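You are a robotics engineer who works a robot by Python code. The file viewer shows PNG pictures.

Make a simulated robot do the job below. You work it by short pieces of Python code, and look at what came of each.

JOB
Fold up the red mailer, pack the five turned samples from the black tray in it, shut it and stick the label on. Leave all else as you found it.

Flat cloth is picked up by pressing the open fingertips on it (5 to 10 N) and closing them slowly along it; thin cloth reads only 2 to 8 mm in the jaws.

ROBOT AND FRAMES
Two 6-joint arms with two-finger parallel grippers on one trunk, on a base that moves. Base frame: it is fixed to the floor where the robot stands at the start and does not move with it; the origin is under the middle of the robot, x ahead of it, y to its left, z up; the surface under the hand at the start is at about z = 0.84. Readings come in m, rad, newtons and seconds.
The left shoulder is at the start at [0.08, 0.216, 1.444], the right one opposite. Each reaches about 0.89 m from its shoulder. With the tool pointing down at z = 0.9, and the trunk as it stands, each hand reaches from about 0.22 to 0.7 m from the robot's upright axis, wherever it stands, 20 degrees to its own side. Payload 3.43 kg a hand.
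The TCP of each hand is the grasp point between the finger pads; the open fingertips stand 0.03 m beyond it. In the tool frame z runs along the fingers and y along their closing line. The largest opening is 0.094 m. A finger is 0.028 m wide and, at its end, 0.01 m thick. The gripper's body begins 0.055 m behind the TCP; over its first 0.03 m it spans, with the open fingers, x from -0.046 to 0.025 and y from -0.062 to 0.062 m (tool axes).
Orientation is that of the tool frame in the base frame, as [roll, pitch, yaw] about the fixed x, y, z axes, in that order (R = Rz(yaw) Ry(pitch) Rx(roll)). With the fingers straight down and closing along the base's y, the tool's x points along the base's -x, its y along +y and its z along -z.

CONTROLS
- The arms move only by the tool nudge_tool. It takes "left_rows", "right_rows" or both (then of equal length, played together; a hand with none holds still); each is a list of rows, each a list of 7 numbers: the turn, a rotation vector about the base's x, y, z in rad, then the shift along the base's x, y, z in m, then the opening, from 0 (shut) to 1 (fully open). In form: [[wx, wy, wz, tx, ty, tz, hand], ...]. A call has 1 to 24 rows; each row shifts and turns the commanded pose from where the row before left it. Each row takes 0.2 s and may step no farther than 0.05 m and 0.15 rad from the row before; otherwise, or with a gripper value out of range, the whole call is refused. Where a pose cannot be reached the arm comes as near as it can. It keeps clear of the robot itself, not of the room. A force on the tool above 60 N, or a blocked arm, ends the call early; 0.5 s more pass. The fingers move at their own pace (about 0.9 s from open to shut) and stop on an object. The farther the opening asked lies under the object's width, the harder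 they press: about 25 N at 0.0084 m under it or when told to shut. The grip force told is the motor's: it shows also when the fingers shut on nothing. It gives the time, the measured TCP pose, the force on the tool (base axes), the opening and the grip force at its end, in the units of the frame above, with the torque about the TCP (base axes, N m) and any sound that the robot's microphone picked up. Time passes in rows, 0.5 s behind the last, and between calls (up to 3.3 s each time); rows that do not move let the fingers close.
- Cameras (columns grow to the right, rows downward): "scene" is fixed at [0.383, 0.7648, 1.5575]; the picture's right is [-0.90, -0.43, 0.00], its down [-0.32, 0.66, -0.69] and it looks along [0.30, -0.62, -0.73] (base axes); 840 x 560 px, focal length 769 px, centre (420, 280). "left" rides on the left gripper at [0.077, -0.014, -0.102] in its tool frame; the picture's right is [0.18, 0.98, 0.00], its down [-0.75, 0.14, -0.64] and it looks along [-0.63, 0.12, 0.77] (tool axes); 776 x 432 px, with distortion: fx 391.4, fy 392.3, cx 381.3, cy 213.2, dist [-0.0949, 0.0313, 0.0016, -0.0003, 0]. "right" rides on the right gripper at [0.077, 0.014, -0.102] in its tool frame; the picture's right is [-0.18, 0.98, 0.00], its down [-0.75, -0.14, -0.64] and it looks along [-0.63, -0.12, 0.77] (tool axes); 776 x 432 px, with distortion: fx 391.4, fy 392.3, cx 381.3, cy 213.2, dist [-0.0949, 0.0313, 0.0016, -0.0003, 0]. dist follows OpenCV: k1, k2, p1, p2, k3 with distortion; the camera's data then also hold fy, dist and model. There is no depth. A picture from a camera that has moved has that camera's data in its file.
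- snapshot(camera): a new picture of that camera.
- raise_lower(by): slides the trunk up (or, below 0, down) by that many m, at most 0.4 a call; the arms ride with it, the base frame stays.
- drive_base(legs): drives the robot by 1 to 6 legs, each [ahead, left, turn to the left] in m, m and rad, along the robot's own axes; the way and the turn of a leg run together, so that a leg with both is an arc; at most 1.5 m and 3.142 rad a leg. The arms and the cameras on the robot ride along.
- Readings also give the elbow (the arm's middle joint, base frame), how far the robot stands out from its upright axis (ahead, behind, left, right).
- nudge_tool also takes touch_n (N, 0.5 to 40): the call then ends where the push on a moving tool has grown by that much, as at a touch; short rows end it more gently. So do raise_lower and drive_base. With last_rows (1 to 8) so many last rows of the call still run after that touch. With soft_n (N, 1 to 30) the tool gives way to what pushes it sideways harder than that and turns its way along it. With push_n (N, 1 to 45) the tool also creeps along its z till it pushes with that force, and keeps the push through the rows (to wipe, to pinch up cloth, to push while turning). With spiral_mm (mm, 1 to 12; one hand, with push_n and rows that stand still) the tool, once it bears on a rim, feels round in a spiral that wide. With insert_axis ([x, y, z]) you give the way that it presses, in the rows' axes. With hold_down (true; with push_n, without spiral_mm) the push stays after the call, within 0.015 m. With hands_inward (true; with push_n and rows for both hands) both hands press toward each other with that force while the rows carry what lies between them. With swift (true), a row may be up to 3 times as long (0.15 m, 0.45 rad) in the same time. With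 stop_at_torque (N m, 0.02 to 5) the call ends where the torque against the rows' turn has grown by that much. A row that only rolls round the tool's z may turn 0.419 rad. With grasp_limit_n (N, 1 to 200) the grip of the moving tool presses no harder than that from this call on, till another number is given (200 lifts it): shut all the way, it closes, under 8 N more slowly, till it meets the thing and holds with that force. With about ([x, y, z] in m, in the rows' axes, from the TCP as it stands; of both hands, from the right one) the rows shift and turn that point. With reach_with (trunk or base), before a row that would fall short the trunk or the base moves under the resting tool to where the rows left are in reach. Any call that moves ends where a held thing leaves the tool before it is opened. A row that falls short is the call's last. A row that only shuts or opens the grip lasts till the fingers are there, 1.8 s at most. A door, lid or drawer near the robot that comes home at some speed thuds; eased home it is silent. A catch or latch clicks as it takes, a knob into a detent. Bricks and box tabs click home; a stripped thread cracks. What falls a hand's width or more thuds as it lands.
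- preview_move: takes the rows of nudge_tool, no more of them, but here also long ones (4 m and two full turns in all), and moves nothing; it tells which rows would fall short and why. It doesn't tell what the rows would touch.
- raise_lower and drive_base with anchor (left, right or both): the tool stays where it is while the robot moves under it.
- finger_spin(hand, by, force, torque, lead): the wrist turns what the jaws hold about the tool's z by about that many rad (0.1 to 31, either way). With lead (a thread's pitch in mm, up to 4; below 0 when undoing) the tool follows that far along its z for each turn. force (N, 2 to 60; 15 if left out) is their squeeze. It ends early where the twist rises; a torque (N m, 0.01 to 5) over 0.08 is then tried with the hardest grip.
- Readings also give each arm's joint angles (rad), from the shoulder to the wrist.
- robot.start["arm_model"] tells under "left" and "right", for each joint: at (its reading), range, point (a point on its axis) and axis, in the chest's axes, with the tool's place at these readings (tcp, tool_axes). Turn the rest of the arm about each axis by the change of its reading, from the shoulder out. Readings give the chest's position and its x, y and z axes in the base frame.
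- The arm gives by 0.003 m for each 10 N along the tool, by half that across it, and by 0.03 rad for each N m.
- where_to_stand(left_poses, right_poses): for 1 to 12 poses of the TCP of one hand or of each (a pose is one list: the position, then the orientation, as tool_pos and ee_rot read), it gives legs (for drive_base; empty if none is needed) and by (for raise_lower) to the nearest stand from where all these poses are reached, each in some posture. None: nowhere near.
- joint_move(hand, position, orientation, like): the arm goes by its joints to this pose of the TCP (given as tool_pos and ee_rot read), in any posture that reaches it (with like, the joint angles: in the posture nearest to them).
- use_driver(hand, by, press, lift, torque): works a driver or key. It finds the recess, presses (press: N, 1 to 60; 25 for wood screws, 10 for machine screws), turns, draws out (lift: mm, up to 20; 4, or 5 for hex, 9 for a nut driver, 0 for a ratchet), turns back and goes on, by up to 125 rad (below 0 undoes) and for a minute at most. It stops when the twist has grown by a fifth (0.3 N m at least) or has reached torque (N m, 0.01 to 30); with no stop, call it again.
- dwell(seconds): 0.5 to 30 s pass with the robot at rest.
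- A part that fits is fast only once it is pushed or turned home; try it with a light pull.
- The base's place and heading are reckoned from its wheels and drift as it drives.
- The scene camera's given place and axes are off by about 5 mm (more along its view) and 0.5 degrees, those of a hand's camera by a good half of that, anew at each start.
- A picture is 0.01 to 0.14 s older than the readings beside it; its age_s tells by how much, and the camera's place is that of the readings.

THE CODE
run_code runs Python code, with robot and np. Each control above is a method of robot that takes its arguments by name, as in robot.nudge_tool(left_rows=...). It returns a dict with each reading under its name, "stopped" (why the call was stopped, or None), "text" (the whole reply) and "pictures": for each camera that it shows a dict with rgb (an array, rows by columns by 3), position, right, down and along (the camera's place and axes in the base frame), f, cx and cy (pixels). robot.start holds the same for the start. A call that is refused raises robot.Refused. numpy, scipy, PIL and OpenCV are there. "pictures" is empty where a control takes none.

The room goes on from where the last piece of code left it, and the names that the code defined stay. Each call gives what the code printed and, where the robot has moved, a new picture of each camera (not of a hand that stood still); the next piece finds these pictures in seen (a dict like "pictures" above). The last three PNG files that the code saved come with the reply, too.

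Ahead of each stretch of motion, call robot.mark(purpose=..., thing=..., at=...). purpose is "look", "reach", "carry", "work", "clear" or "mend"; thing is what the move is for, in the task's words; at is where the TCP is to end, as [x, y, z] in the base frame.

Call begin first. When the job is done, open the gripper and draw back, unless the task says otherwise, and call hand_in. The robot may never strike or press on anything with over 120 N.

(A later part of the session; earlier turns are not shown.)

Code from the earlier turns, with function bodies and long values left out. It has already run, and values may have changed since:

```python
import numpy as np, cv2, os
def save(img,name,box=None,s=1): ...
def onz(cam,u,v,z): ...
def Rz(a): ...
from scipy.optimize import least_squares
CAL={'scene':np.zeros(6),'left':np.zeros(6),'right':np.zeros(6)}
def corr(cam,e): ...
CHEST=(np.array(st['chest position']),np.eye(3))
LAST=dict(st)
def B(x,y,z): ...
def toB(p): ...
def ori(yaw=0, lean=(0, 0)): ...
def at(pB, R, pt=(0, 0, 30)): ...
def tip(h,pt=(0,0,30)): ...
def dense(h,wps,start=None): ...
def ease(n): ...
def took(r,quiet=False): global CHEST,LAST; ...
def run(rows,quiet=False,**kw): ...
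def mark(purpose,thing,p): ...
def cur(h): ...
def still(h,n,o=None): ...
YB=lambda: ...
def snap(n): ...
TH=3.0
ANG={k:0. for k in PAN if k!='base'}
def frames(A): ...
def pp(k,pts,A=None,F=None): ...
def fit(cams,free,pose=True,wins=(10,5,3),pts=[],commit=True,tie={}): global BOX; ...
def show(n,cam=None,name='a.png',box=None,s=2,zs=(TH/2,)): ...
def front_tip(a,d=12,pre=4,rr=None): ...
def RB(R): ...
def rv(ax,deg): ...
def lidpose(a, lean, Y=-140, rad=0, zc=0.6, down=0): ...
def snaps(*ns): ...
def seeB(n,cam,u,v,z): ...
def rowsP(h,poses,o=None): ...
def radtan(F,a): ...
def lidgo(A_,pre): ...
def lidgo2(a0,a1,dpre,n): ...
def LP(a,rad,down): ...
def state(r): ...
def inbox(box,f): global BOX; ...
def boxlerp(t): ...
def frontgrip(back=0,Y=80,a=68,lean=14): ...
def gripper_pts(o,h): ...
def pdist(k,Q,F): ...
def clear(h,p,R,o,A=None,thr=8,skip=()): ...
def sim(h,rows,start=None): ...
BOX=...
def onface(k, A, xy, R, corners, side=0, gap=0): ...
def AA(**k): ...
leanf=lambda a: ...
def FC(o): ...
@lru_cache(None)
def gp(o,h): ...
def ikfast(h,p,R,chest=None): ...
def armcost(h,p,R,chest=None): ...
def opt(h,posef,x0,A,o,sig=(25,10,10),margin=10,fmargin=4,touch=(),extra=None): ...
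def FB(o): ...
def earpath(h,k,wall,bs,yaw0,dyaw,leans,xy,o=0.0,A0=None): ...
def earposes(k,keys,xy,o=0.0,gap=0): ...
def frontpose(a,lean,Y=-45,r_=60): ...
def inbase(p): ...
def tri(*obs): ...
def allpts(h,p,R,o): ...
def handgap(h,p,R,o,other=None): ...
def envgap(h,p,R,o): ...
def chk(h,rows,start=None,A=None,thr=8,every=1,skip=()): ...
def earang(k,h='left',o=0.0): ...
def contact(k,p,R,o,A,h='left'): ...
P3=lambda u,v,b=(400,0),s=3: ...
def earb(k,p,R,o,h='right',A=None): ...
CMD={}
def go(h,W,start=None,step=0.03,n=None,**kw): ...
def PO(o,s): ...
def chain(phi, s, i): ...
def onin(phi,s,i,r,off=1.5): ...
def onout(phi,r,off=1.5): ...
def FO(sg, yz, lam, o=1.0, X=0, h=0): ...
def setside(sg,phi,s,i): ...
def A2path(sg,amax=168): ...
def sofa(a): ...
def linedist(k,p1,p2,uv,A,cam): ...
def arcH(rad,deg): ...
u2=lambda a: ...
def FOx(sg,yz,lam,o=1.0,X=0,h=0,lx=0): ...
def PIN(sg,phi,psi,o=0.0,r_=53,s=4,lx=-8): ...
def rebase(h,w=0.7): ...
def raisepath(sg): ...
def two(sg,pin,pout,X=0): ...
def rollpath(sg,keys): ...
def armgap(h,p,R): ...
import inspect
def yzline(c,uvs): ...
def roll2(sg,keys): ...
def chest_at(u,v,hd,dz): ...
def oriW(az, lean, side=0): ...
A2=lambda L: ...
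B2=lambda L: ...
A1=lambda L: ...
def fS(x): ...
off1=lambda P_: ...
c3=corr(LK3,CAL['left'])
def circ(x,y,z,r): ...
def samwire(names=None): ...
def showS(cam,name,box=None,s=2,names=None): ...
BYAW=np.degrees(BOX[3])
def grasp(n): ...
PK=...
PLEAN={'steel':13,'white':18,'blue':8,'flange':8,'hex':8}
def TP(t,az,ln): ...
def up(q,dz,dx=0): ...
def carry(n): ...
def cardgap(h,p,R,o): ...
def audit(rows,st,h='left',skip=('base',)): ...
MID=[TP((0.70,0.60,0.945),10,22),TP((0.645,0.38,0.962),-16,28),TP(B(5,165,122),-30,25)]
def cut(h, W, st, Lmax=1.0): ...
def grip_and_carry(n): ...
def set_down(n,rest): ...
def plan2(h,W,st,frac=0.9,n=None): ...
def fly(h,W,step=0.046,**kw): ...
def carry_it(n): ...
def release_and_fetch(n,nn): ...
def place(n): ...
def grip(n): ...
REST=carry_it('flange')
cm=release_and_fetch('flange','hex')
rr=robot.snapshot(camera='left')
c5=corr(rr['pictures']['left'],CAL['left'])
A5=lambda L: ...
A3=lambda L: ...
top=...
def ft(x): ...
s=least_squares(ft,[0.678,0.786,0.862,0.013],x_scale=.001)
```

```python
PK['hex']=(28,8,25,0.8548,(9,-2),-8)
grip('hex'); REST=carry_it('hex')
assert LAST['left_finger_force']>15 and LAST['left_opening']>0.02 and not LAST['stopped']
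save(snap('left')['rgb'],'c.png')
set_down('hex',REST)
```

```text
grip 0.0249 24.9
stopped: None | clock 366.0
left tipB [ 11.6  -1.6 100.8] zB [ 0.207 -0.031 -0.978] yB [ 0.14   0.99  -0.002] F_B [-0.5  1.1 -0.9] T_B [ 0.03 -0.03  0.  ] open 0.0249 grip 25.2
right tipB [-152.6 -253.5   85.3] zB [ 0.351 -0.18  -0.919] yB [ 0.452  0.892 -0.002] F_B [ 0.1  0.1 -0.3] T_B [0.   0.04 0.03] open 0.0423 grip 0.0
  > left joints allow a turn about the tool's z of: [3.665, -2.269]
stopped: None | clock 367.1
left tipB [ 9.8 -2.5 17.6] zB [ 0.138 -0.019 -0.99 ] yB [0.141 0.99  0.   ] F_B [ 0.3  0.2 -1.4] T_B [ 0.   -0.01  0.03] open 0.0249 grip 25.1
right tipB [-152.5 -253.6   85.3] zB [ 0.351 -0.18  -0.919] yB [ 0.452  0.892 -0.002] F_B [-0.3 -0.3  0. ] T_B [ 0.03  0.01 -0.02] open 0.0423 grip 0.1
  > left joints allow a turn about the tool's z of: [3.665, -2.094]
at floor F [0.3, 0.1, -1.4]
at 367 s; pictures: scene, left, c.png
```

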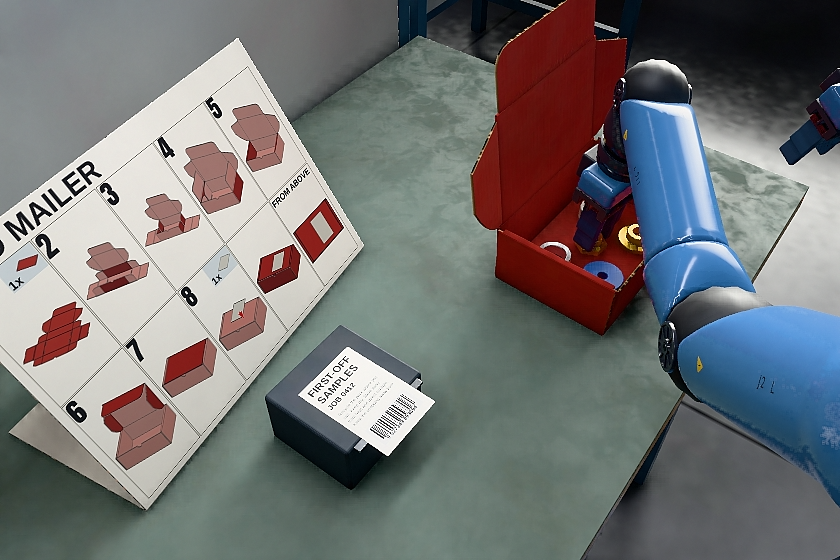

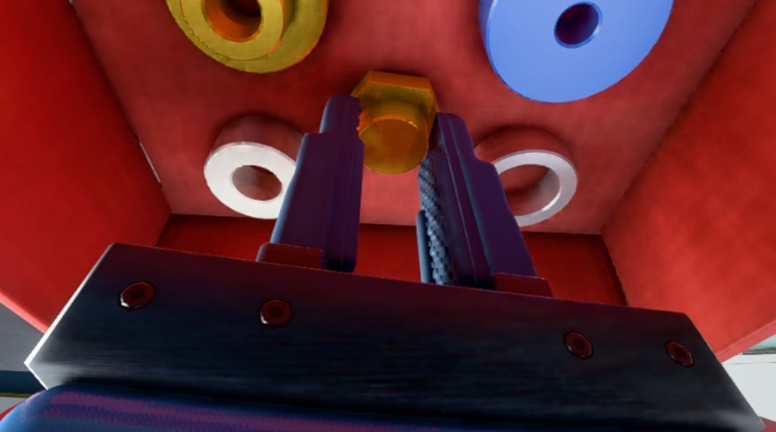

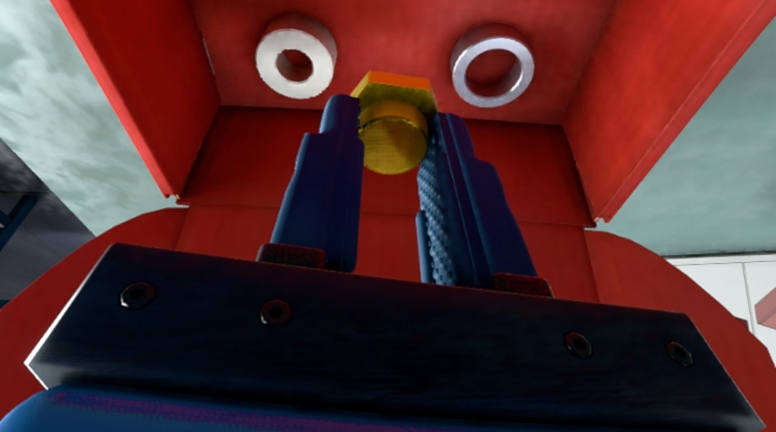

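```python
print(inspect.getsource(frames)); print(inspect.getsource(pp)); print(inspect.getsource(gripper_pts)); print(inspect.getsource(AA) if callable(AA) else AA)
def panpose(k,A,m,zdir,flip):
    Rk,tk=frames(A)[k][:2]; z=Rk@np.array(zdir,float); y=flip*Rk[:,2]; R_=Rz(BOX[3])@np.c_[np.cross(y,z),y,z]
    return B(*(Rk@np.array([m[0],m[1],1.5])+tk))-R_[:,2]*0.03,R_
def wingpose(sg,A,a,b,beta,cam='out'):
    be=np.radians(beta); k='wL' if sg>0 else 'wR'
    for fl in(1,-1):
        p_,R_=panpose(k,A,(154.7+a,sg*(106.5+b)),(-np.cos(be),-sg*np.sin(be),0),fl)
        xb=frames(A)[k][0].T@(Rz(BOX[3]).T@R_[:,0])
        if (xb@np.array([-np.sin(be),sg*np.cos(be),0])>0)==(cam=='out'): return p_,R_
def tuckpose(sg,A,r_,Y,gam,fl):
    g=np.radians(gam); return panpose('tuck',A,(304.2+r_,sg*Y),(-np.sin(g),-sg*np.cos(g),0),fl)
def AW(labs=82,w=10,t=0,back=83): A=dict(ANG); A.update(back=back,lid=labs-back,wL=w,wR=w,tuck=t); return A
SEQ=[(82,10),(85,40),(90,70),(95,97),(120,95),(142,93)]
def ks(k): return 'D%.2f q5 %.1f q6 %.2f q7 %.1f'%(k['D'],k['q5'],k['q6'],k['q7'])
for stand in [(0,0,0,0.06),(0,0.11,-10.7,0.06),(-0.06,0.11,-10.7,0.06),(0,0.377,-19,0.06)]:
  ch=chest_at(*stand)
  for beta,cam in [(20,'out'),(35,'out')]:
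    print('stand',stand,'beta',beta,cam)
    for sg,h in((1,'left'),(-1,'right')):
        print('  ',h,' | '.join(ks(ikfast(h,*wingpose(sg,AW(l,w),112,32,beta,cam),ch)) for l,w in SEQ))
```

```text
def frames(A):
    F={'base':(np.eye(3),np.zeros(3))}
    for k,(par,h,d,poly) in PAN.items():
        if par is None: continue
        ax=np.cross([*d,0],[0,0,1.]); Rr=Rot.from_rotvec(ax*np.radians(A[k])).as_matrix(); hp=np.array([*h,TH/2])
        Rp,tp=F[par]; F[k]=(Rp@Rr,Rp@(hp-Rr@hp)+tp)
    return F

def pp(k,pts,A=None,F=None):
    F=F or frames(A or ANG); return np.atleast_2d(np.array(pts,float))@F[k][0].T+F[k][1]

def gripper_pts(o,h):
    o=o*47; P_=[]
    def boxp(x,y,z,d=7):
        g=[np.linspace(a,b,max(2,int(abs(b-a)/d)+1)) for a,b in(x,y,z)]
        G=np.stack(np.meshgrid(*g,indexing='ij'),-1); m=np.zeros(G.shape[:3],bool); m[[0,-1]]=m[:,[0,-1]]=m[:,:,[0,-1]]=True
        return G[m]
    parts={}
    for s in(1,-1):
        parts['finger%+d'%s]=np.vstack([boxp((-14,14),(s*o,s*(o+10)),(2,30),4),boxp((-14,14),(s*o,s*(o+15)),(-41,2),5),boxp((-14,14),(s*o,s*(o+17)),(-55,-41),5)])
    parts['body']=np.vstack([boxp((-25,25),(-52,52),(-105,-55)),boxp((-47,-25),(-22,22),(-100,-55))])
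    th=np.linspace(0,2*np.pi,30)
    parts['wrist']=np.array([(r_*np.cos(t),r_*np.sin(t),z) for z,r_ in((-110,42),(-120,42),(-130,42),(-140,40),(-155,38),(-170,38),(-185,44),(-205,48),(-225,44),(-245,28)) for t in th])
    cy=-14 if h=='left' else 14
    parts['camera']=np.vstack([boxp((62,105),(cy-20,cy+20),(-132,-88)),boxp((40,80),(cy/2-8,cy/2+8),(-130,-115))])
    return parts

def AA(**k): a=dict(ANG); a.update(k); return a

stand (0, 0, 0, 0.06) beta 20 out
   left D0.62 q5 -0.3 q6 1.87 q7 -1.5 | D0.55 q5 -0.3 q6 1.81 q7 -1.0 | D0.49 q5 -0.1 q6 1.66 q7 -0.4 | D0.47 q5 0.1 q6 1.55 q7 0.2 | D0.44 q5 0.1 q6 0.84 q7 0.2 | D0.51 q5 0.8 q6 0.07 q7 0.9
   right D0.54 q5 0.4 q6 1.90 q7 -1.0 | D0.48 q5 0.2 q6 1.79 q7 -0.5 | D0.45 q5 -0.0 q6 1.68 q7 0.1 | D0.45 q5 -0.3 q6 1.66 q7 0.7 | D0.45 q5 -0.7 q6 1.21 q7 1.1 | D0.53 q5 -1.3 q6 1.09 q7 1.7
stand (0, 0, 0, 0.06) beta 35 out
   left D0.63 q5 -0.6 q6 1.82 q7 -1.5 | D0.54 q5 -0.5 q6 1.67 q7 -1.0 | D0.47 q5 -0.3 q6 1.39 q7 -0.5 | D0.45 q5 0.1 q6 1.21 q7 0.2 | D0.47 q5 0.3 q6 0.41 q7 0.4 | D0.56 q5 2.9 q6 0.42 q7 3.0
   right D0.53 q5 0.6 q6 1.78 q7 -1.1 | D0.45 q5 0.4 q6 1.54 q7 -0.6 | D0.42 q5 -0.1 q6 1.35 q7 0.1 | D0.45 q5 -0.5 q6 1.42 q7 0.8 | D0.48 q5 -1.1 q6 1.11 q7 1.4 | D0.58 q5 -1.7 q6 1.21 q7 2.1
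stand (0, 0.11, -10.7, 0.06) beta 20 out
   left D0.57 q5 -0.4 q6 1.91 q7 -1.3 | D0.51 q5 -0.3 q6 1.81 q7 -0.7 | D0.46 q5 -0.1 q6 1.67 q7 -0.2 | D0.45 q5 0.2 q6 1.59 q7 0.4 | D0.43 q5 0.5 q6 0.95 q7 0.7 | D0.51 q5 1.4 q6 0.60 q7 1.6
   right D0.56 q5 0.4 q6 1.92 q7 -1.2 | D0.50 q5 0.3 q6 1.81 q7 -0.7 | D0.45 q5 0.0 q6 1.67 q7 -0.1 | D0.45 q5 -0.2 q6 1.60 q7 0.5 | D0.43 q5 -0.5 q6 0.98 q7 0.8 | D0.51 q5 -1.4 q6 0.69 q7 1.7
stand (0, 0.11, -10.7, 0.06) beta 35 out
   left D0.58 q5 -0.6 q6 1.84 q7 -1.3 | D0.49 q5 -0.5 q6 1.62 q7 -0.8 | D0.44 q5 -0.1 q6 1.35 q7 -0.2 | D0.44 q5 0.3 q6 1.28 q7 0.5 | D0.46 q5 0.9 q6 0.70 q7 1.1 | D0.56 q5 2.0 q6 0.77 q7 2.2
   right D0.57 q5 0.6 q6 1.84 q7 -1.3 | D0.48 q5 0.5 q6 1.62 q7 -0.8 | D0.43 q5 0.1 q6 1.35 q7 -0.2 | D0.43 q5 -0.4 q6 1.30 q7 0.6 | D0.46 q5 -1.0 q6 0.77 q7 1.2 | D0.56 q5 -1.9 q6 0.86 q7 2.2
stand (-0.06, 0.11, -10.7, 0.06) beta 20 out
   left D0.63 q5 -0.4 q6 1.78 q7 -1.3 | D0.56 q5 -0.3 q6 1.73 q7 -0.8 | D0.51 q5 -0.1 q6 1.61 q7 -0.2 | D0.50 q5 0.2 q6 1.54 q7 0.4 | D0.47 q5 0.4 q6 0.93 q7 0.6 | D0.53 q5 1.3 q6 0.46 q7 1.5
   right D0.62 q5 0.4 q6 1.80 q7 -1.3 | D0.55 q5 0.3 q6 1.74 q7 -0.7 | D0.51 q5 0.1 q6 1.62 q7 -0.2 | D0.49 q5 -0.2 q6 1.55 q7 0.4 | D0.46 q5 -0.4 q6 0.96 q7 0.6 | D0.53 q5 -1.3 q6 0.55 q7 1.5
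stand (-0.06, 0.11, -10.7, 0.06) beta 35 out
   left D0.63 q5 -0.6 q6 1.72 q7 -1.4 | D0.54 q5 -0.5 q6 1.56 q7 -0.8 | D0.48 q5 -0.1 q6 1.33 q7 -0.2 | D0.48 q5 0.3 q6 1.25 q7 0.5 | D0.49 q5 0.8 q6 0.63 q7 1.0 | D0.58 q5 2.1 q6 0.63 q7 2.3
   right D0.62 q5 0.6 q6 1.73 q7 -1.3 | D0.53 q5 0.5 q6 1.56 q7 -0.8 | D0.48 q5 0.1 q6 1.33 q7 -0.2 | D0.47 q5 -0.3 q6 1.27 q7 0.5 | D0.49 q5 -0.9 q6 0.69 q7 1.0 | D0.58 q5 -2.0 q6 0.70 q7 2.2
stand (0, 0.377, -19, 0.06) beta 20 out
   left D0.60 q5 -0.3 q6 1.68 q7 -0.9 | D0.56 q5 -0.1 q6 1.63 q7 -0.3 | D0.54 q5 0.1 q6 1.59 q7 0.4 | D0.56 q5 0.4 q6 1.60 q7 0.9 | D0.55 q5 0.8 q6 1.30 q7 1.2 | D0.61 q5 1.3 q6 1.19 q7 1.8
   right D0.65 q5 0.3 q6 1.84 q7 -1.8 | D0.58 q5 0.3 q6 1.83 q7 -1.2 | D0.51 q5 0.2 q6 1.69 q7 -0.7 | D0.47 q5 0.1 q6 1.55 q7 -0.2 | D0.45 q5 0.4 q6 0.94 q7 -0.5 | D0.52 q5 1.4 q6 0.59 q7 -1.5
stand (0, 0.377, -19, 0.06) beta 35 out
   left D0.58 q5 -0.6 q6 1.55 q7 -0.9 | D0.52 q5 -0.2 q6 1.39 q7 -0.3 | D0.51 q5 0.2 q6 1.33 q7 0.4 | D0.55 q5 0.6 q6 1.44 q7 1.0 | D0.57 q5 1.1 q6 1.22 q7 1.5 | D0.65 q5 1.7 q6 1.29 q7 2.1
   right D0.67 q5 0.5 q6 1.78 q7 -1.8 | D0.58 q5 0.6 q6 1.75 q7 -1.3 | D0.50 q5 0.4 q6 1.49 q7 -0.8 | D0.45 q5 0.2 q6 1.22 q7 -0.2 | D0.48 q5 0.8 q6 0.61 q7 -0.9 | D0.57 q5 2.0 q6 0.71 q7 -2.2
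at 367 s; pictures: none, as the robot has not moved
```

```python
ch=(CHEST[0]+[0,0,0.18],CHEST[1])
TS=[(138,0),(138,30),(138,60),(140,97),(157,97)]
for fl in(1,-1):
  for gam in (0,):
    print('tuck',fl,gam,' | '.join(ks(ikfast('left',*tuckpose(1,AW(l,92,t),44,84,gam,fl),ch)) for l,t in TS))
    print('    cam dir',[(Rz(BOX[3]).T@tuckpose(1,AW(l,92,t),44,84,gam,fl)[1][:,0]).round(1) for l,t in TS])
def emu(seqs,dz=0.18,stand=None):
    # previews pose lists as if the robot stood elsewhere
    c0,R0=CHEST; c1_,R1=chest_at(*stand) if stand else (c0+[0,0,dz],R0); T=R0@R1.T; rows={}
    for h,L in seqs.items():
        P_=[cur(h)]+[(c0+T@(q[0]-c1_),T@q[1]) for q in L]; rows.update(rowsP(h,P_,o=0.1))
    return robot.preview_move(**rows)['text']
LH=(B(0,150,200),ori(-20,(-10,0)))
for beta in(20,):
    print(emu({'left':[wingpose(1,AW(l,w),112,32,beta) for l,w in SEQ]}))
    print(emu({'right':[wingpose(-1,AW(l,w),112,32,beta) for l,w in SEQ]}))
    print(emu({h:[wingpose(sg,AW(l,w),112,32,beta) for l,w in SEQ] for sg,h in((1,'left'),(-1,'right'))}))
    print([round(ikfast('right',*wingpose(-1,AW(l,w),112,32,beta),ch)['up'],2) for l,w in SEQ])
```

```text
tuck 1 0 D0.57 q5 -1.6 q6 1.17 q7 0.5 | D0.58 q5 -1.7 q6 1.16 q7 -0.1 | D0.60 q5 -1.7 q6 1.17 q7 -0.7 | D0.63 q5 -1.8 q6 1.21 q7 -1.5 | D0.66 q5 -1.8 q6 1.24 q7 -2.0
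    cam dir [array([-0.7, -0. ,  0.7]), array([-1. , -0. ,  0.2]), array([-1. , -0. , -0.3]), array([-0.5,  0. , -0.8]), array([-0.3,  0. , -1. ])]
tuck -1 0 D0.57 q5 -1.6 q6 1.17 q7 -2.6 | D0.58 q5 -1.7 q6 1.16 q7 3.1 | D0.60 q5 -1.7 q6 1.17 q7 2.5 | D0.63 q5 -1.8 q6 1.21 q7 1.7 | D0.66 q5 -1.8 q6 1.24 q7 1.2
    cam dir [array([ 0.7,  0. , -0.7]), array([ 1. ,  0. , -0.2]), array([1. , 0. , 0.3]), array([ 0.5, -0. ,  0.8]), array([ 0.3, -0. ,  1. ])]
left hand would fall short: row 6 (row 6: the arm would meet the robot's body; short by 0.038 m and 0.262 rad; no clear posture reaches the last pose from here; it does with the base -0.071 m ahead and -0.071 to the left; it does with the tool turned by [-0.087, 0.0, -0.244] rad about the base axes; with reach_with the robot looks for a place from which the rows are in reach)
every row is in reach
left hand would fall short: row 6 (row 6: the arm would meet the robot's body; short by 0.037 m and 0.262 rad; no clear posture reaches the last pose from here; it does with the base -0.071 m ahead and -0.071 to the left; it does with the tool turned by [-0.087, 0.0, -0.244] rad about the base axes; with reach_with the robot looks for a place from which the rows are in reach)
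[np.float64(-0.69), np.float64(-0.96), np.float64(-1.17), np.float64(-1.32), np.float64(-1.66), np.float64(-1.77)]
at 367 s; pictures: scene
```

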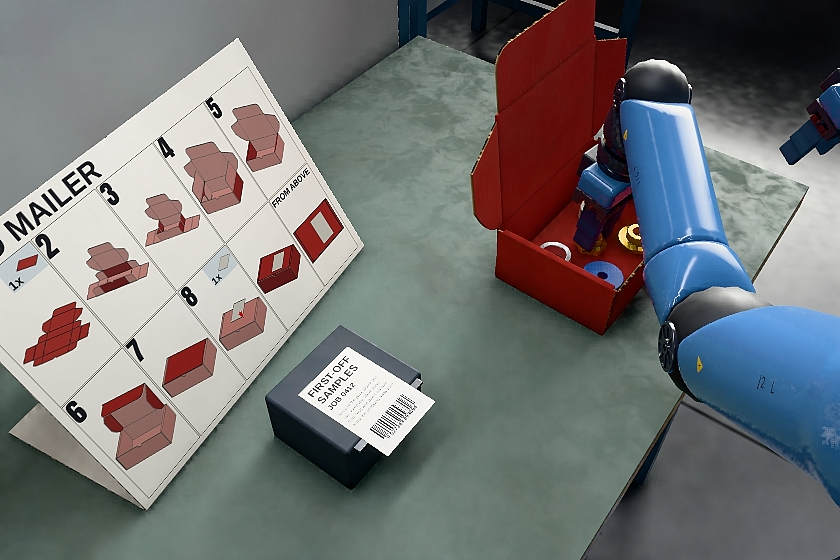

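```python
def flat(t,az,tilt,side):   # tool pointing along az, tilt deg down, jaws closing vertically; camera to the left (side=+1) or right
    a,b=np.radians([az,tilt]); z=np.array([np.cos(a)*np.cos(b),np.sin(a)*np.cos(b),-np.sin(b)]); x=side*np.array([-np.sin(a),np.cos(a),0]); R_=np.c_[x,np.cross(z,x),z]
    return np.array(t,float)-z*0.03,R_
LP=np.array([0.5625+0.02,0.4085-0.004,0.916])
TS=[(138,45),(140,70),(142,97),(156,97)]
SEQ=[(82,10),(85,40),(90,70),(95,97),(120,95),(145,93)]
for stand in [(0,0.3,-19,0.06),(-0.04,0.25,-15,0.06),(-0.04,0.2,-11,0.06),(-0.07,0.2,-11,0.06),(-0.07,0.25,-15,0.06),(-0.04,0.25,-15,0.0)]:
    ch=chest_at(*stand); print('== stand',stand)
    for sg,h in((1,'left'),(-1,'right')):
        print('  ',h,' | '.join(ks(ikfast(h,*wingpose(sg,AW(l,w),112,32,20),ch)) for l,w in (SEQ[0],SEQ[3],SEQ[5])))
    print('   tuck',' | '.join(ks(ikfast('left',*tuckpose(1,AW(l,92,t),44,84,0,-1),ch)) for l,t in TS))
    for side in(1,-1): print('   label',side,ks(ikfast('left',*flat(LP,-10.7,20,side),ch)),'|',ks(ikfast('left',*flat(B(-38,-21,97),BYAW,25,side),ch)))
    print('   W:',emu({h:[wingpose(sg,AW(l,w),112,32,20) for l,w in SEQ] for sg,h in((1,'left'),(-1,'right'))},stand=stand)[:150])
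    print('   L:',emu({'left':[flat(LP,-10.7,20,1),flat(LP-[0.11,-0.02,0],-10.7,20,1),flat(B(-38,-21,97),BYAW,25,1)]},stand=stand)[:150])
```

```text
== stand (0, 0.3, -19, 0.06)
   left D0.57 q5 -0.4 q6 1.79 q7 -1.0 | D0.51 q5 0.3 q6 1.63 q7 0.8 | D0.58 q5 1.4 q6 1.13 q7 1.8
   right D0.62 q5 0.3 q6 1.90 q7 -1.6 | D0.46 q5 0.0 q6 1.55 q7 -0.0 | D0.52 q5 1.8 q6 0.29 q7 -1.8
   tuck D0.58 q5 -1.6 q6 1.37 q7 2.8 | D0.60 q5 -1.6 q6 1.38 q7 2.2 | D0.62 q5 -1.7 q6 1.39 q7 1.7 | D0.65 q5 -1.7 q6 1.40 q7 1.3
   label 1 D0.53 q5 -2.8 q6 0.06 q7 1.9 | D0.63 q5 1.2 q6 1.19 q7 0.2
   label -1 D0.53 q5 -2.8 q6 0.06 q7 -1.2 | D0.63 q5 1.2 q6 1.19 q7 -3.0
   W: every row is in reach
   L: left hand would fall short: row 1, 2, 3 (row 1: the arm can't take that pose from this posture; short by 0.008 m and 0.035 rad; no clear posture reach
== stand (-0.04, 0.25, -15, 0.06)
   left D0.61 q5 -0.4 q6 1.75 q7 -1.1 | D0.52 q5 0.3 q6 1.57 q7 0.7 | D0.57 q5 1.4 q6 0.92 q7 1.8
   right D0.63 q5 0.3 q6 1.84 q7 -1.5 | D0.48 q5 -0.0 q6 1.54 q7 0.1 | D0.53 q5 2.6 q6 0.06 q7 -2.6
   tuck D0.61 q5 -1.6 q6 1.51 q7 2.8 | D0.63 q5 -1.6 q6 1.52 q7 2.2 | D0.65 q5 -1.6 q6 1.52 q7 1.6 | D0.67 q5 -1.6 q6 1.53 q7 1.2
   label 1 D0.56 q5 -1.6 q6 0.20 q7 3.0 | D0.62 q5 1.2 q6 1.05 q7 0.1
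   label -1 D0.56 q5 -1.6 q6 0.20 q7 -0.1 | D0.62 q5 1.2 q6 1.05 q7 -3.1
   W: right hand would fall short: row 6 (row 6: the arm can't take that pose from this posture; short by 0.005 m and 0.035 rad; another posture of the arm 
   L: left hand would fall short: row 1, 2, 3 (row 1: the arm can't take that pose from this posture; short by 0.028 m and 0.105 rad; no clear posture reach
== stand (-0.04, 0.2, -11, 0.06)
   left D0.61 q5 -0.4 q6 1.76 q7 -1.2 | D0.51 q5 0.2 q6 1.56 q7 0.6 | D0.56 q5 1.5 q6 0.79 q7 1.7
   right D0.61 q5 0.3 q6 1.88 q7 -1.4 | D0.46 q5 -0.1 q6 1.55 q7 0.2 | D0.52 q5 -1.9 q6 0.21 q7 2.0
   tuck D0.61 q5 -1.6 q6 1.63 q7 2.8 | D0.63 q5 -1.5 q6 1.63 q7 2.2 | D0.66 q5 -1.5 q6 1.62 q7 1.6 | D0.68 q5 -1.5 q6 1.61 q7 1.1
   label 1 D0.57 q5 -1.5 q6 0.34 q7 3.1 | D0.60 q5 1.2 q6 0.99 q7 0.0
   label -1 D0.57 q5 -1.5 q6 0.34 q7 -0.1 | D0.60 q5 1.2 q6 0.99 q7 -3.1
   W: every row is in reach
   L: left hand would fall short: row 1, 2, 3 (row 1: joint 6 at its end (1 is at the shoulder); short by 0.01 m and 0.035 rad; no clear posture reaches the
== stand (-0.07, 0.2, -11, 0.06)
   left D0.64 q5 -0.4 q6 1.68 q7 -1.2 | D0.53 q5 0.2 q6 1.52 q7 0.5 | D0.57 q5 1.5 q6 0.71 q7 1.7
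   right D0.63 q5 0.3 q6 1.80 q7 -1.5 | D0.49 q5 -0.1 q6 1.53 q7 0.2 | D0.53 q5 -1.8 q6 0.18 q7 1.9
   tuck D0.63 q5 -1.6 q6 1.63 q7 2.7 | D0.65 q5 -1.5 q6 1.62 q7 2.2 | D0.68 q5 -1.5 q6 1.62 q7 1.5 | D0.70 q5 -1.5 q6 1.61 q7 1.1
   label 1 D0.58 q5 -1.5 q6 0.31 q7 3.1 | D0.61 q5 1.2 q6 0.92 q7 -0.0
   label -1 D0.58 q5 -1.5 q6 0.31 q7 -0.1 | D0.61 q5 1.2 q6 0.92 q7 3.1
   W: every row is in reach
   L: left hand would fall short: row 1, 2, 3 (row 1: joint 6 at its end (1 is at the shoulder); short by 0.008 m and 0.035 rad; another posture of the arm 
== stand (-0.07, 0.25, -15, 0.06)
   left D0.64 q5 -0.4 q6 1.67 q7 -1.1 | D0.54 q5 0.3 q6 1.53 q7 0.6 | D0.58 q5 1.5 q6 0.84 q7 1.8
   right D0.66 q5 0.3 q6 1.74 q7 -1.6 | D0.50 q5 -0.0 q6 1.51 q7 0.1 | D0.54 q5 2.5 q6 0.04 q7 -2.5
   tuck D0.62 q5 -1.6 q6 1.52 q7 2.8 | D0.64 q5 -1.6 q6 1.52 q7 2.2 | D0.67 q5 -1.6 q6 1.53 q7 1.5 | D0.69 q5 -1.6 q6 1.54 q7 1.0
   label 1 D0.57 q5 -1.6 q6 0.17 q7 3.1 | D0.63 q5 1.2 q6 0.99 q7 0.1
   label -1 D0.57 q5 -1.6 q6 0.17 q7 -0.1 | D0.63 q5 1.2 q6 0.99 q7 -3.1
   W: right hand would fall short: row 6 (row 6: the arm can't take that pose from this posture; short by 0.004 m and 0.035 rad; another posture of the arm 
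   L: left hand would fall short: row 1, 2, 3 (row 1: the arm can't take that pose from this posture; short by 0.028 m and 0.105 rad; no clear posture reach
== stand (-0.04, 0.25, -15, 0.0)
   left D0.59 q5 -0.4 q6 1.90 q7 -1.0 | D0.49 q5 0.3 q6 1.74 q7 0.6 | D0.52 q5 1.3 q6 0.95 q7 1.5
   right D0.61 q5 0.4 q6 2.00 q7 -1.5 | D0.44 q5 -0.0 q6 1.72 q7 0.1 | D0.47 q5 0.2 q6 0.13 q7 -0.2
   tuck D0.56 q5 -1.6 q6 1.51 q7 3.0 | D0.58 q5 -1.6 q6 1.51 q7 2.4 | D0.60 q5 -1.6 q6 1.52 q7 1.9 | D0.62 q5 -1.6 q6 1.52 q7 1.5
   label 1 D0.50 q5 -0.8 q6 0.26 q7 -2.5 | D0.57 q5 1.1 q6 1.14 q7 -0.2
   label -1 D0.50 q5 -0.8 q6 0.26 q7 0.7 | D0.57 q5 1.1 q6 1.14 q7 3.0
   W: right hand would fall short: row 1 (row 1: joint 5 at its end (1 is at the shoulder); short by 0.153 m and 0.855 rad; another posture of the arm reach
   L: left hand would fall short: row 2, 3 (row 2: the arm would meet the robot's body; short by 0.058 m and 0.0 rad; no clear posture reaches the last pose
at 367 s; pictures: scene
```

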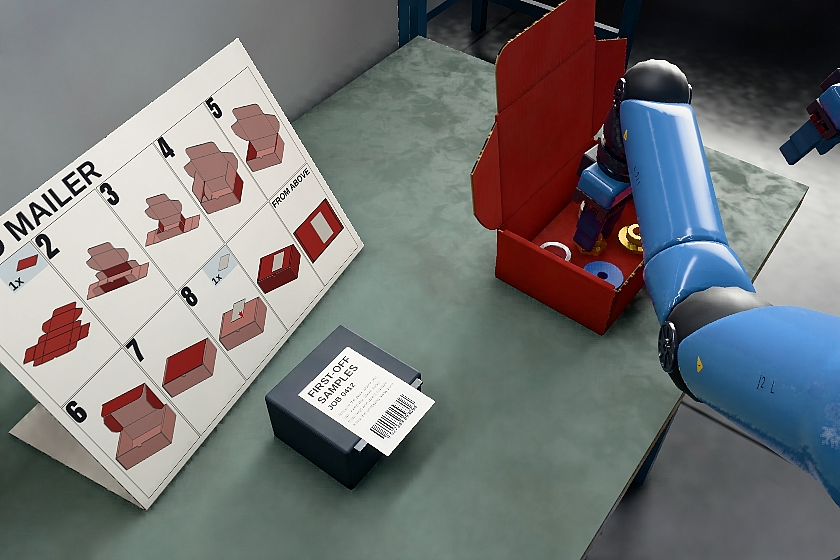

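```python
SEQ=[(82,10),(85,40),(90,70),(95,97),(110,96),(120,95),(130,94),(141,93)]
WP={h:[wingpose(sg,AW(l,w),112,34,18) for l,w in SEQ] for sg,h in((1,'left'),(-1,'right'))}
TPz=[tuckpose(1,AW(l,92,t),44,84,0,-1) for l,t in [(133,45),(140,97),(156,97)]]
res=[]
for u in(0.0,-0.03,-0.06):
  for v in np.arange(0.08,0.39,0.03):
    for hd in(-21,-11,0):
      for dz in(0.06,0.03):
        ch=chest_at(u,v,hd,dz); K={h:[ikfast(h,*q,ch) for q in WP[h]] for h in WP}; KT=[ikfast('left',*q,ch) for q in TPz]
        al=K['left']+K['right']
        m=(min(k['q6'] for k in al),max(k['q6'] for k in al),max(k['D'] for k in al),max(k['D'] for k in KT),max(abs(k['q7']) for k in KT))
        if m[0]>0.35 and m[1]<1.92 and m[2]<0.665 and m[3]<0.67 and m[4]<2.95: res.append(((u,round(v,2),hd,dz),np.round(m,2)))
for r_ in res: print(r_)
print(robot.preview_move(left_rows=[[0,0,0,0,0,0.1,0.3]])['text'])
```

```text
((0.0, np.float64(0.32), -21, 0.06), array([0.37, 1.87, 0.63, 0.65, 2.93]))
((0.0, np.float64(0.35), -21, 0.06), array([0.49, 1.85, 0.64, 0.65, 2.92]))
((0.0, np.float64(0.38), -21, 0.06), array([0.59, 1.82, 0.65, 0.66, 2.91]))
((-0.03, np.float64(0.17), -21, 0.06), array([0.37, 1.91, 0.63, 0.66, 2.93]))
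every row is in reach
at 367 s; pictures: scene
```

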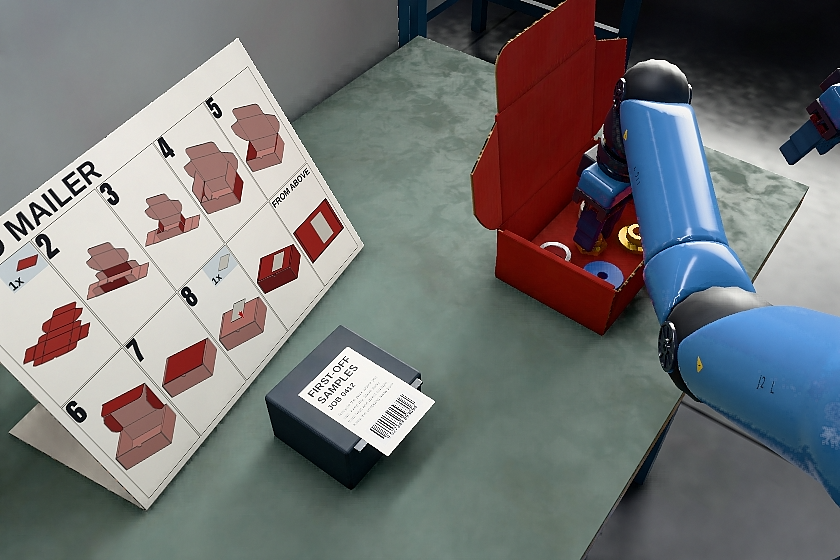

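```python
SEQ=[(82,10),(85,40),(90,70),(95,97),(110,96),(120,95),(126,94),(130,94),(134,94),(138,93),(142,93)]
for a_,b_,be in[(112,34,18),(112,40,14)]:
    WP={h:[wingpose(sg,AW(l,w),a_,b_,be) for l,w in SEQ] for sg,h in((1,'left'),(-1,'right'))}
    print(a_,b_,be,emu(WP)[:260])
    for l,w in[(82,10),(90,70),(95,97),(138,93)]:
        A=AW(l,w); print('   ',l,w,clear('left',*wingpose(1,A,a_,b_,be),0.03,A,thr=14,skip=('wL',)))
WP={h:[wingpose(sg,AW(l,w),112,34,18) for l,w in SEQ] for sg,h in((1,'left'),(-1,'right'))}
for st_ in[(-0.006,0.34,-21,0.06),(-0.02,0.35,-25,0.06)]: print(st_,emu(WP,stand=st_)[:200])
```

```text
112 34 18 left hand would fall short: row 8, 9, 10, 11 (row 8: the arm would meet the robot's body; short by 0.007 m and 0.035 rad; no clear posture reaches the last pose from here; it does with the base -0.1 m ahead and 0.0 to the left; it does with the tool turned by 
    82 10 {}
    90 70 {}
    95 97 {'body/tuck': 11.3}
    138 93 {'body/tuck': 12.9}
112 40 14 left hand would fall short: row 9, 10, 11 (row 9: the arm would meet the robot's body; short by 0.013 m and 0.087 rad; no clear posture reaches the last pose from here; it does with the base -0.1 m ahead and 0.0 to the left; it does with the tool turned by [-0
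    82 10 {}
    90 70 {}
    95 97 {'body/tuck': 10.7}
    138 93 {'body/tuck': 12.3}
(-0.006, 0.34, -21, 0.06) every row is in reach
(-0.02, 0.35, -25, 0.06) every row is in reach
at 367 s; pictures: scene
```

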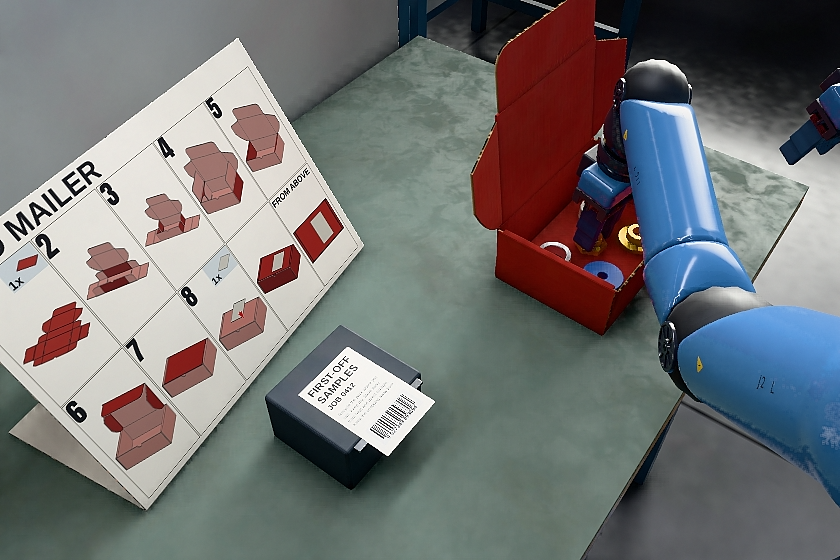

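```python
SEQ=[(82,10),(85,40),(90,70),(95,97),(110,96),(120,95),(130,94),(138,93),(144,93),(150,93)]
WP={h:[wingpose(sg,AW(l,w),112,36,18) for l,w in SEQ] for sg,h in((1,'left'),(-1,'right'))}
TPz=[tuckpose(1,AW(l,92,t),44,84,0,-1) for l,t in [(133,50),(140,97),(156,97)]]
for st_ in[(-0.025,0.35,-27,0.06),(-0.02,0.36,-28,0.06)]:
    ch=chest_at(*st_); print(st_,emu(WP,stand=st_)[:200])
    for h in WP: print('  ',h,' | '.join(ks(ikfast(h,*q,ch)) for q in (WP[h][0],WP[h][3],WP[h][6],WP[h][8])))
    pre=wingpose(-1,AW(82,10),155,50,18); print('   pre right',ks(ikfast('right',*pre,ch)),'left',ks(ikfast('left',*wingpose(1,AW(82,10),155,50,18),ch)))
    print('   tuck',' | '.join(ks(ikfast('left',*q,ch)) for q in TPz))
```

```text
(-0.025, 0.35, -27, 0.06) every row is in reach
   left D0.58 q5 -0.3 q6 1.77 q7 -0.9 | D0.53 q5 0.3 q6 1.65 q7 0.8 | D0.53 q5 1.0 q6 1.20 q7 1.4 | D0.58 q5 1.3 q6 1.16 q7 1.8
   right D0.68 q5 0.3 q6 1.56 q7 -1.7 | D0.51 q5 0.0 q6 1.54 q7 -0.1 | D0.49 q5 0.5 q6 0.64 q7 -0.5 | D0.54 q5 1.3 q6 0.38 q7 -1.4
   pre right D0.68 q5 0.3 q6 1.72 q7 -1.7 left D0.57 q5 -0.3 q6 1.90 q7 -0.9
   tuck D0.58 q5 -1.6 q6 1.28 q7 2.8 | D0.62 q5 -1.7 q6 1.30 q7 1.7 | D0.65 q5 -1.8 q6 1.32 q7 1.2
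(-0.02, 0.36, -28, 0.06) every row is in reach
   left D0.58 q5 -0.3 q6 1.78 q7 -0.9 | D0.53 q5 0.3 q6 1.66 q7 0.9 | D0.54 q5 1.0 q6 1.23 q7 1.4 | D0.59 q5 1.3 q6 1.19 q7 1.8
   right D0.69 q5 0.3 q6 1.52 q7 -1.8 | D0.52 q5 0.1 q6 1.54 q7 -0.1 | D0.49 q5 0.5 q6 0.66 q7 -0.6 | D0.54 q5 1.4 q6 0.41 q7 -1.4
   pre right D0.68 q5 0.3 q6 1.70 q7 -1.7 left D0.56 q5 -0.3 q6 1.90 q7 -0.9
   tuck D0.58 q5 -1.7 q6 1.25 q7 2.8 | D0.62 q5 -1.7 q6 1.28 q7 1.7 | D0.65 q5 -1.8 q6 1.30 q7 1.2
at 367 s; pictures: scene
```

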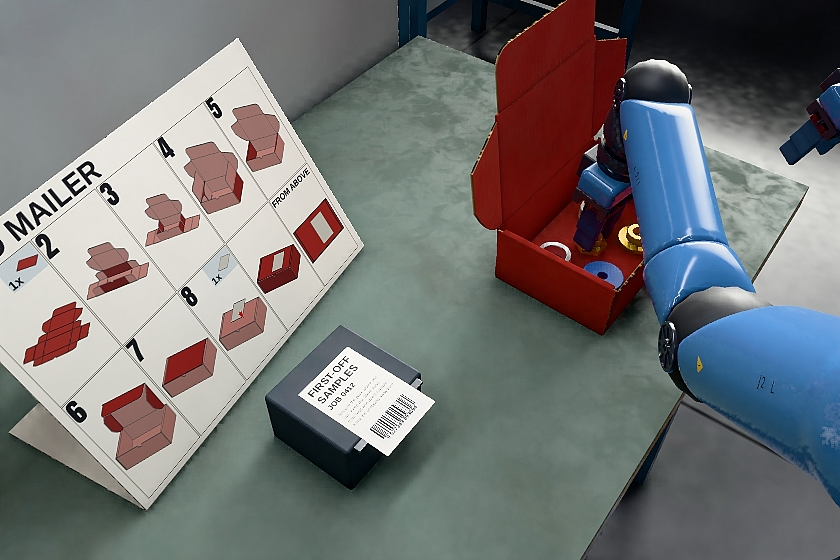

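```python
mark('clear','hex plug sample',cur('left')[0]+[0,0,0.18])
run(still('left',1,0.36),quiet=True)
r=took(robot.raise_lower(by=0.18),quiet=True); print(r['chest position'],r['stopped'])
PACKED=snap('left'); save(PACKED['rgb'],'a.png')
mark('reach','lid wings of the red mailer',wingpose(1,AW(82,10),112,36,18)[0])
r=took(robot.drive_base(legs=[[0.005,-0.04,-0.055]])); print(r['robot x, y, heading'],r['chest position'],r['trunk travel left (down, up)'])
```

```text
[0.0655, 0.3699, 1.503] None
stopped: None | clock 372.2
left tipB [ -6.6 -76.4 196.3] zB [ 0.137 -0.021 -0.99 ] yB [0.196 0.981 0.006] F_B [-0.5 -1.  -0.2] T_B [0.03 0.03 0.02] open 0.0339 grip 0.0
right tipB [-183.  -318.5  263. ] zB [ 0.34  -0.196 -0.92 ] yB [0.502 0.865 0.001] F_B [ 0.4 -0.7 -0.3] T_B [0.02 0.01 0.  ] open 0.0423 grip 0.1
[0.0555, 0.3252, -0.393] [0.0537, 0.3216, 1.5024] [-0.835, 0.005]
at 372 s; pictures: scene, right, left, a.png
```

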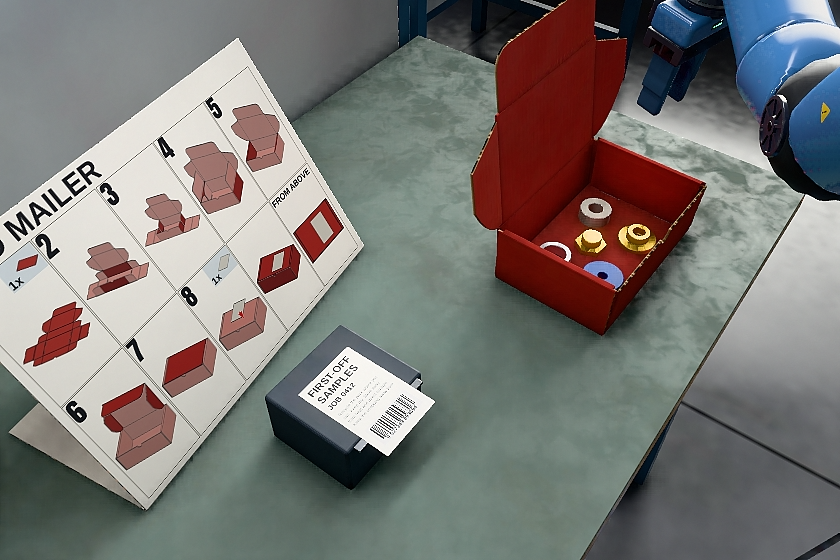

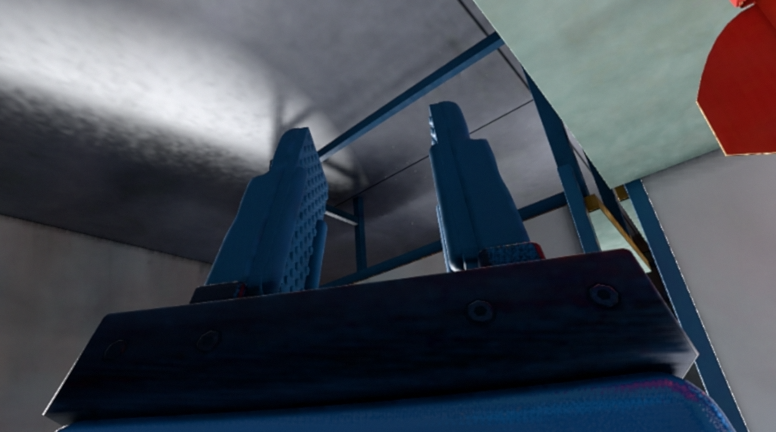

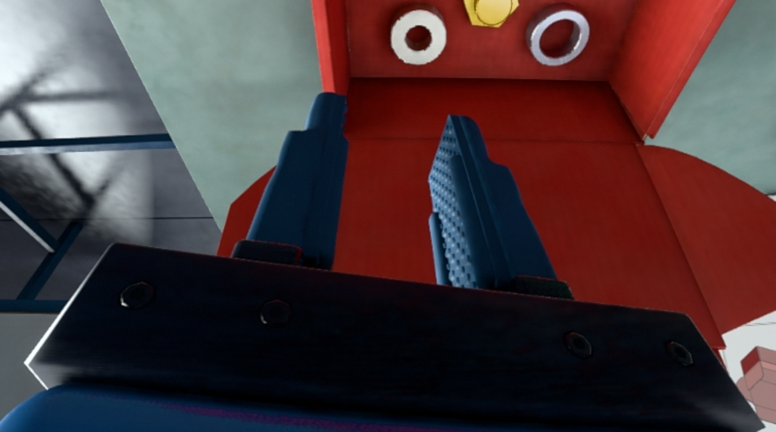

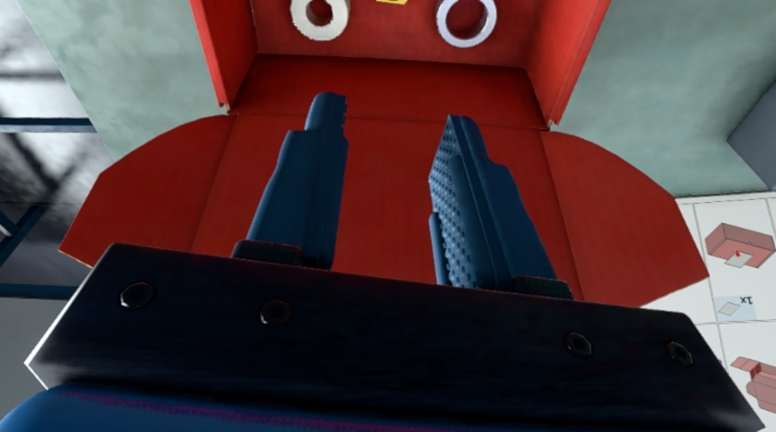

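```python
cams=dict(snaps('scene','left','right'))
A,bx=fit([('scene',cams['scene'])],['front','back','lid','tuck','wL','wR'],wins=(4,3,2),commit=False)
A2_,bx2=fit([('left',cams['left']),('right',cams['right']),('left',PACKED)],['back','lid','wL','wR'],wins=(5,3,2),commit=False)
show('left',cams['left'],'a.png',s=2,zs=(TH,)); show('right',cams['right'],'b.png',box=(560,0,776,220),s=4,zs=(TH,))
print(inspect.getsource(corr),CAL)
```

```text
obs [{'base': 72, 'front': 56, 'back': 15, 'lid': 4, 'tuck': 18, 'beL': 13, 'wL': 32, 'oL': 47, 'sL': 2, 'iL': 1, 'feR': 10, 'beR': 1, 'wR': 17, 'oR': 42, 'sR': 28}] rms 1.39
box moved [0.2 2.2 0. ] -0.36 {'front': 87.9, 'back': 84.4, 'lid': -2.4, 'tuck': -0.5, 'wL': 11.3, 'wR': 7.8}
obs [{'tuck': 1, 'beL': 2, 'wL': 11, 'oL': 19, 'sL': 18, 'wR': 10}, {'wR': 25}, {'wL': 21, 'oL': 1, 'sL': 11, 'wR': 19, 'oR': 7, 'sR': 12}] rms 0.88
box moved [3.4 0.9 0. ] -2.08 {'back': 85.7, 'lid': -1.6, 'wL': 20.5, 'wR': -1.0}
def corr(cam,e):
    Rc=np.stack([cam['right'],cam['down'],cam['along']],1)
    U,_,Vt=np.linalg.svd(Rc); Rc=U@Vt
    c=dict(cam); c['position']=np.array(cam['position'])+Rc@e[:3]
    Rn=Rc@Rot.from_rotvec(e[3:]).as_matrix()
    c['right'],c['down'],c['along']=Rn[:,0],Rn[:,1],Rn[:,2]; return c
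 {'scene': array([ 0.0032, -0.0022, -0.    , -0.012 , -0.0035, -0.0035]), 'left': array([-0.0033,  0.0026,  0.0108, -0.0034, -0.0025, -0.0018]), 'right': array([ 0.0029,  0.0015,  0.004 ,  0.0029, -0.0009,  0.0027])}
at 372 s; pictures: a.png, b.png
```

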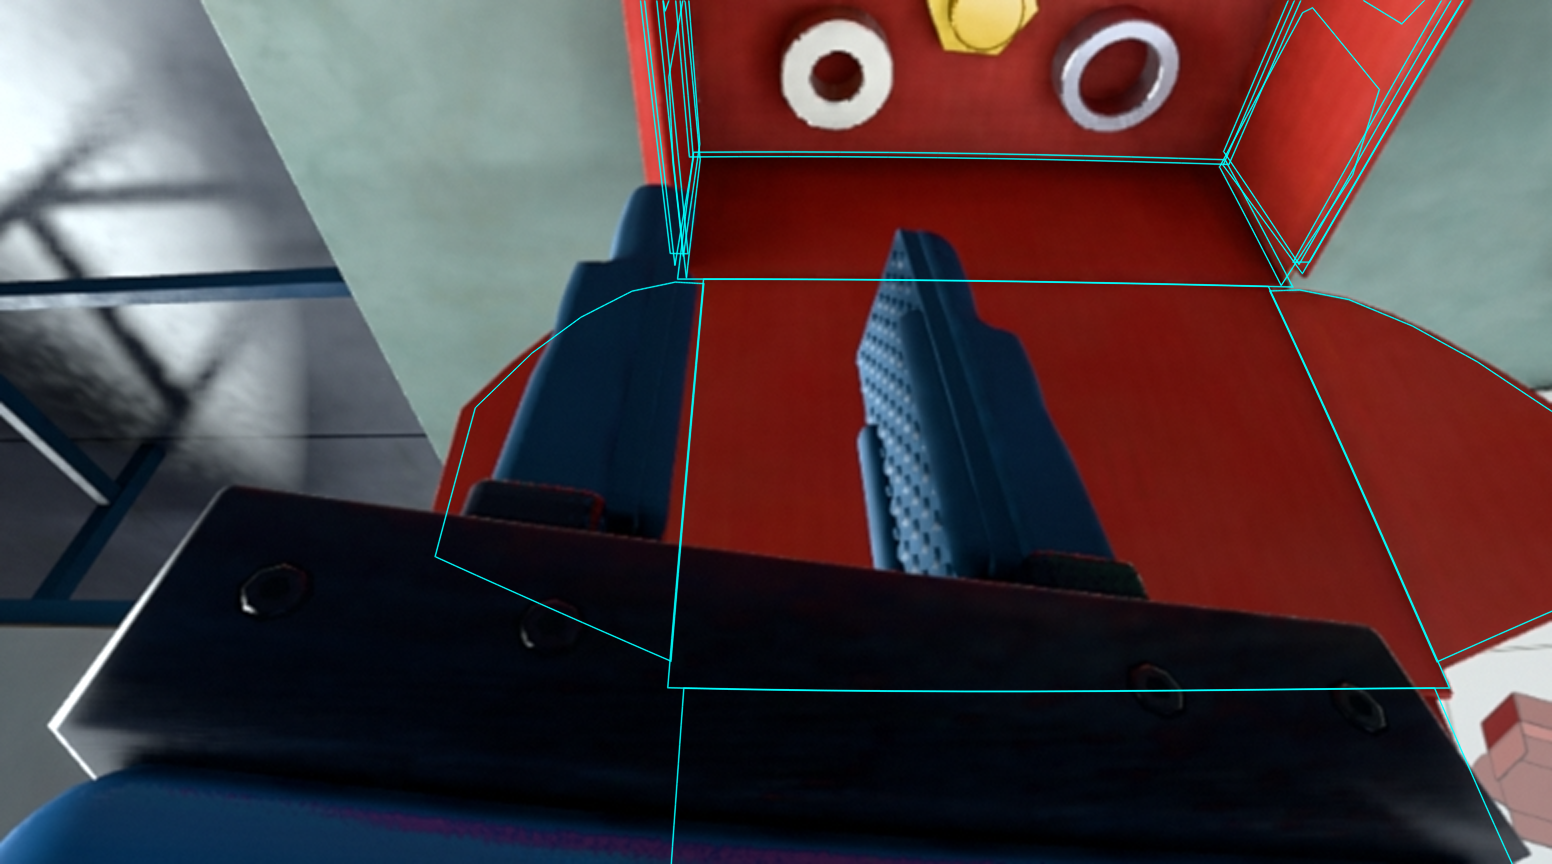

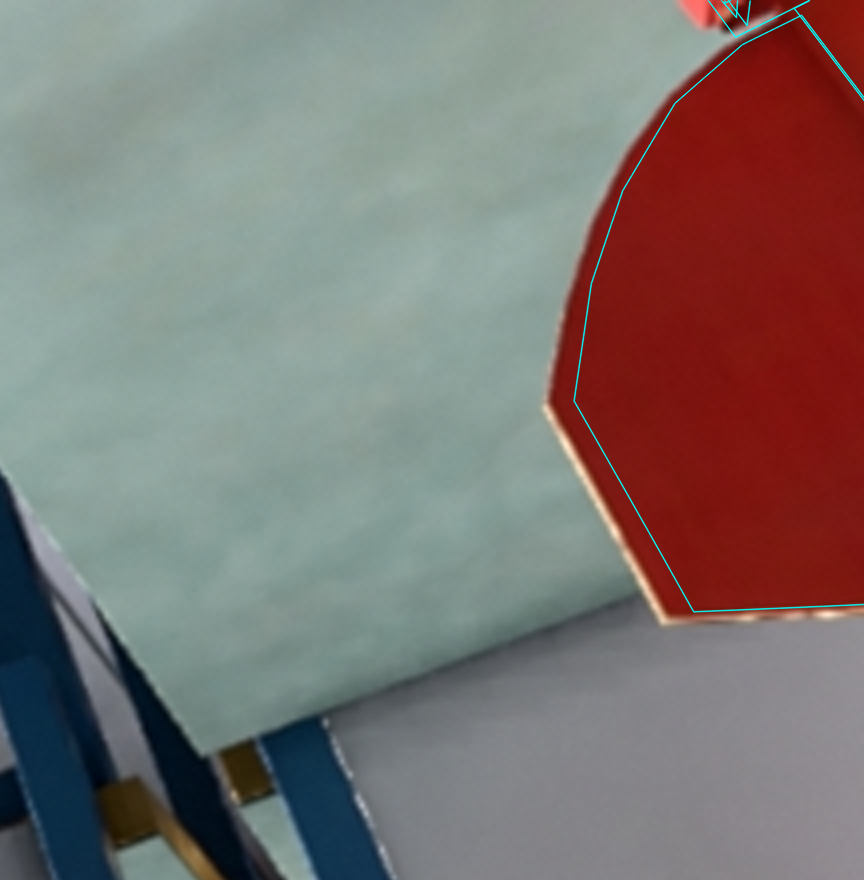

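```python
ANG.update(back=84,lid=-2,wL=11,wR=8,tuck=0,front=88)
def plan22(Ws,sts,frac=0.9):
    n=max(len(plan2(h,Ws[h],sts[h],frac)[h+'_rows']) for h in Ws); out={}
    for h in Ws: out.update(plan2(h,Ws[h],sts[h],n=n))
    return out
PRE={'left':wingpose(1,ANG,150,48,18),'right':wingpose(-1,ANG,150,48,18)}
for h in PRE: print(h,toB(PRE[h][0]+PRE[h][1][:,2]*.03).round(),ks(ikfast(h,*PRE[h])))
CMD['left']=cur('left'); CMD['right']=cur('right')
Ws={'left':[(*at((5,50,212),ori(-40,(-10,8))),0.36),(*at((50,140,230),ori(-68,(-3,16))),0.36),(*PRE['left'],0.36)],
    'right':[(*at((-60,-250,245),ori(20,(-24,4))),0.4),(*at((40,-185,235),ori(62,(-9,-8))),0.36),(*PRE['right'],0.36)]}
rows=plan22(Ws,CMD,0.85)
for h in Ws: audit(rows,CMD[h],h); print([round(ikfast(h,p,R)['q6'],2) for p,R,o in sim(h,rows,CMD[h])])
print(robot.preview_move(**rows)['text'])
```

```text
left [ 97. 154. 229.] D0.56 q5 -0.3 q6 1.91 q7 -0.9
right [  99. -154.  229.] D0.64 q5 0.3 q6 1.93 q7 -1.7
18 rows; step 0.021 turn 0.075 D 0.486..0.617 q6 1.91 q7 0.88 disp 224 card 165 arm 268 hand 182.4 {}
[np.float64(1.67), np.float64(1.7), np.float64(1.73), np.float64(1.75), np.float64(1.77), np.float64(1.78), np.float64(1.79), np.float64(1.8), np.float64(1.81), np.float64(1.83), np.float64(1.85), np.float64(1.87), np.float64(1.88), np.float64(1.89), np.float64(1.9), np.float64(1.91), np.float64(1.91), np.float64(1.91)]
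18 rows; step 0.022 turn 0.126 D 0.363..0.639 q6 1.97 q7 1.69 disp 505 card 376 arm 464 hand 25.2 {}
[np.float64(1.9), np.float64(1.88), np.float64(1.86), np.float64(1.84), np.float64(1.83), np.float64(1.82), np.float64(1.8), np.float64(1.81), np.float64(1.84), np.float64(1.87), np.float64(1.9), np.float64(1.93), np.float64(1.94), np.float64(1.96), np.float64(1.97), np.float64(1.96), np.float64(1.94), np.float64(1.93)]
every row is in reach
at 372 s; pictures: scene
```

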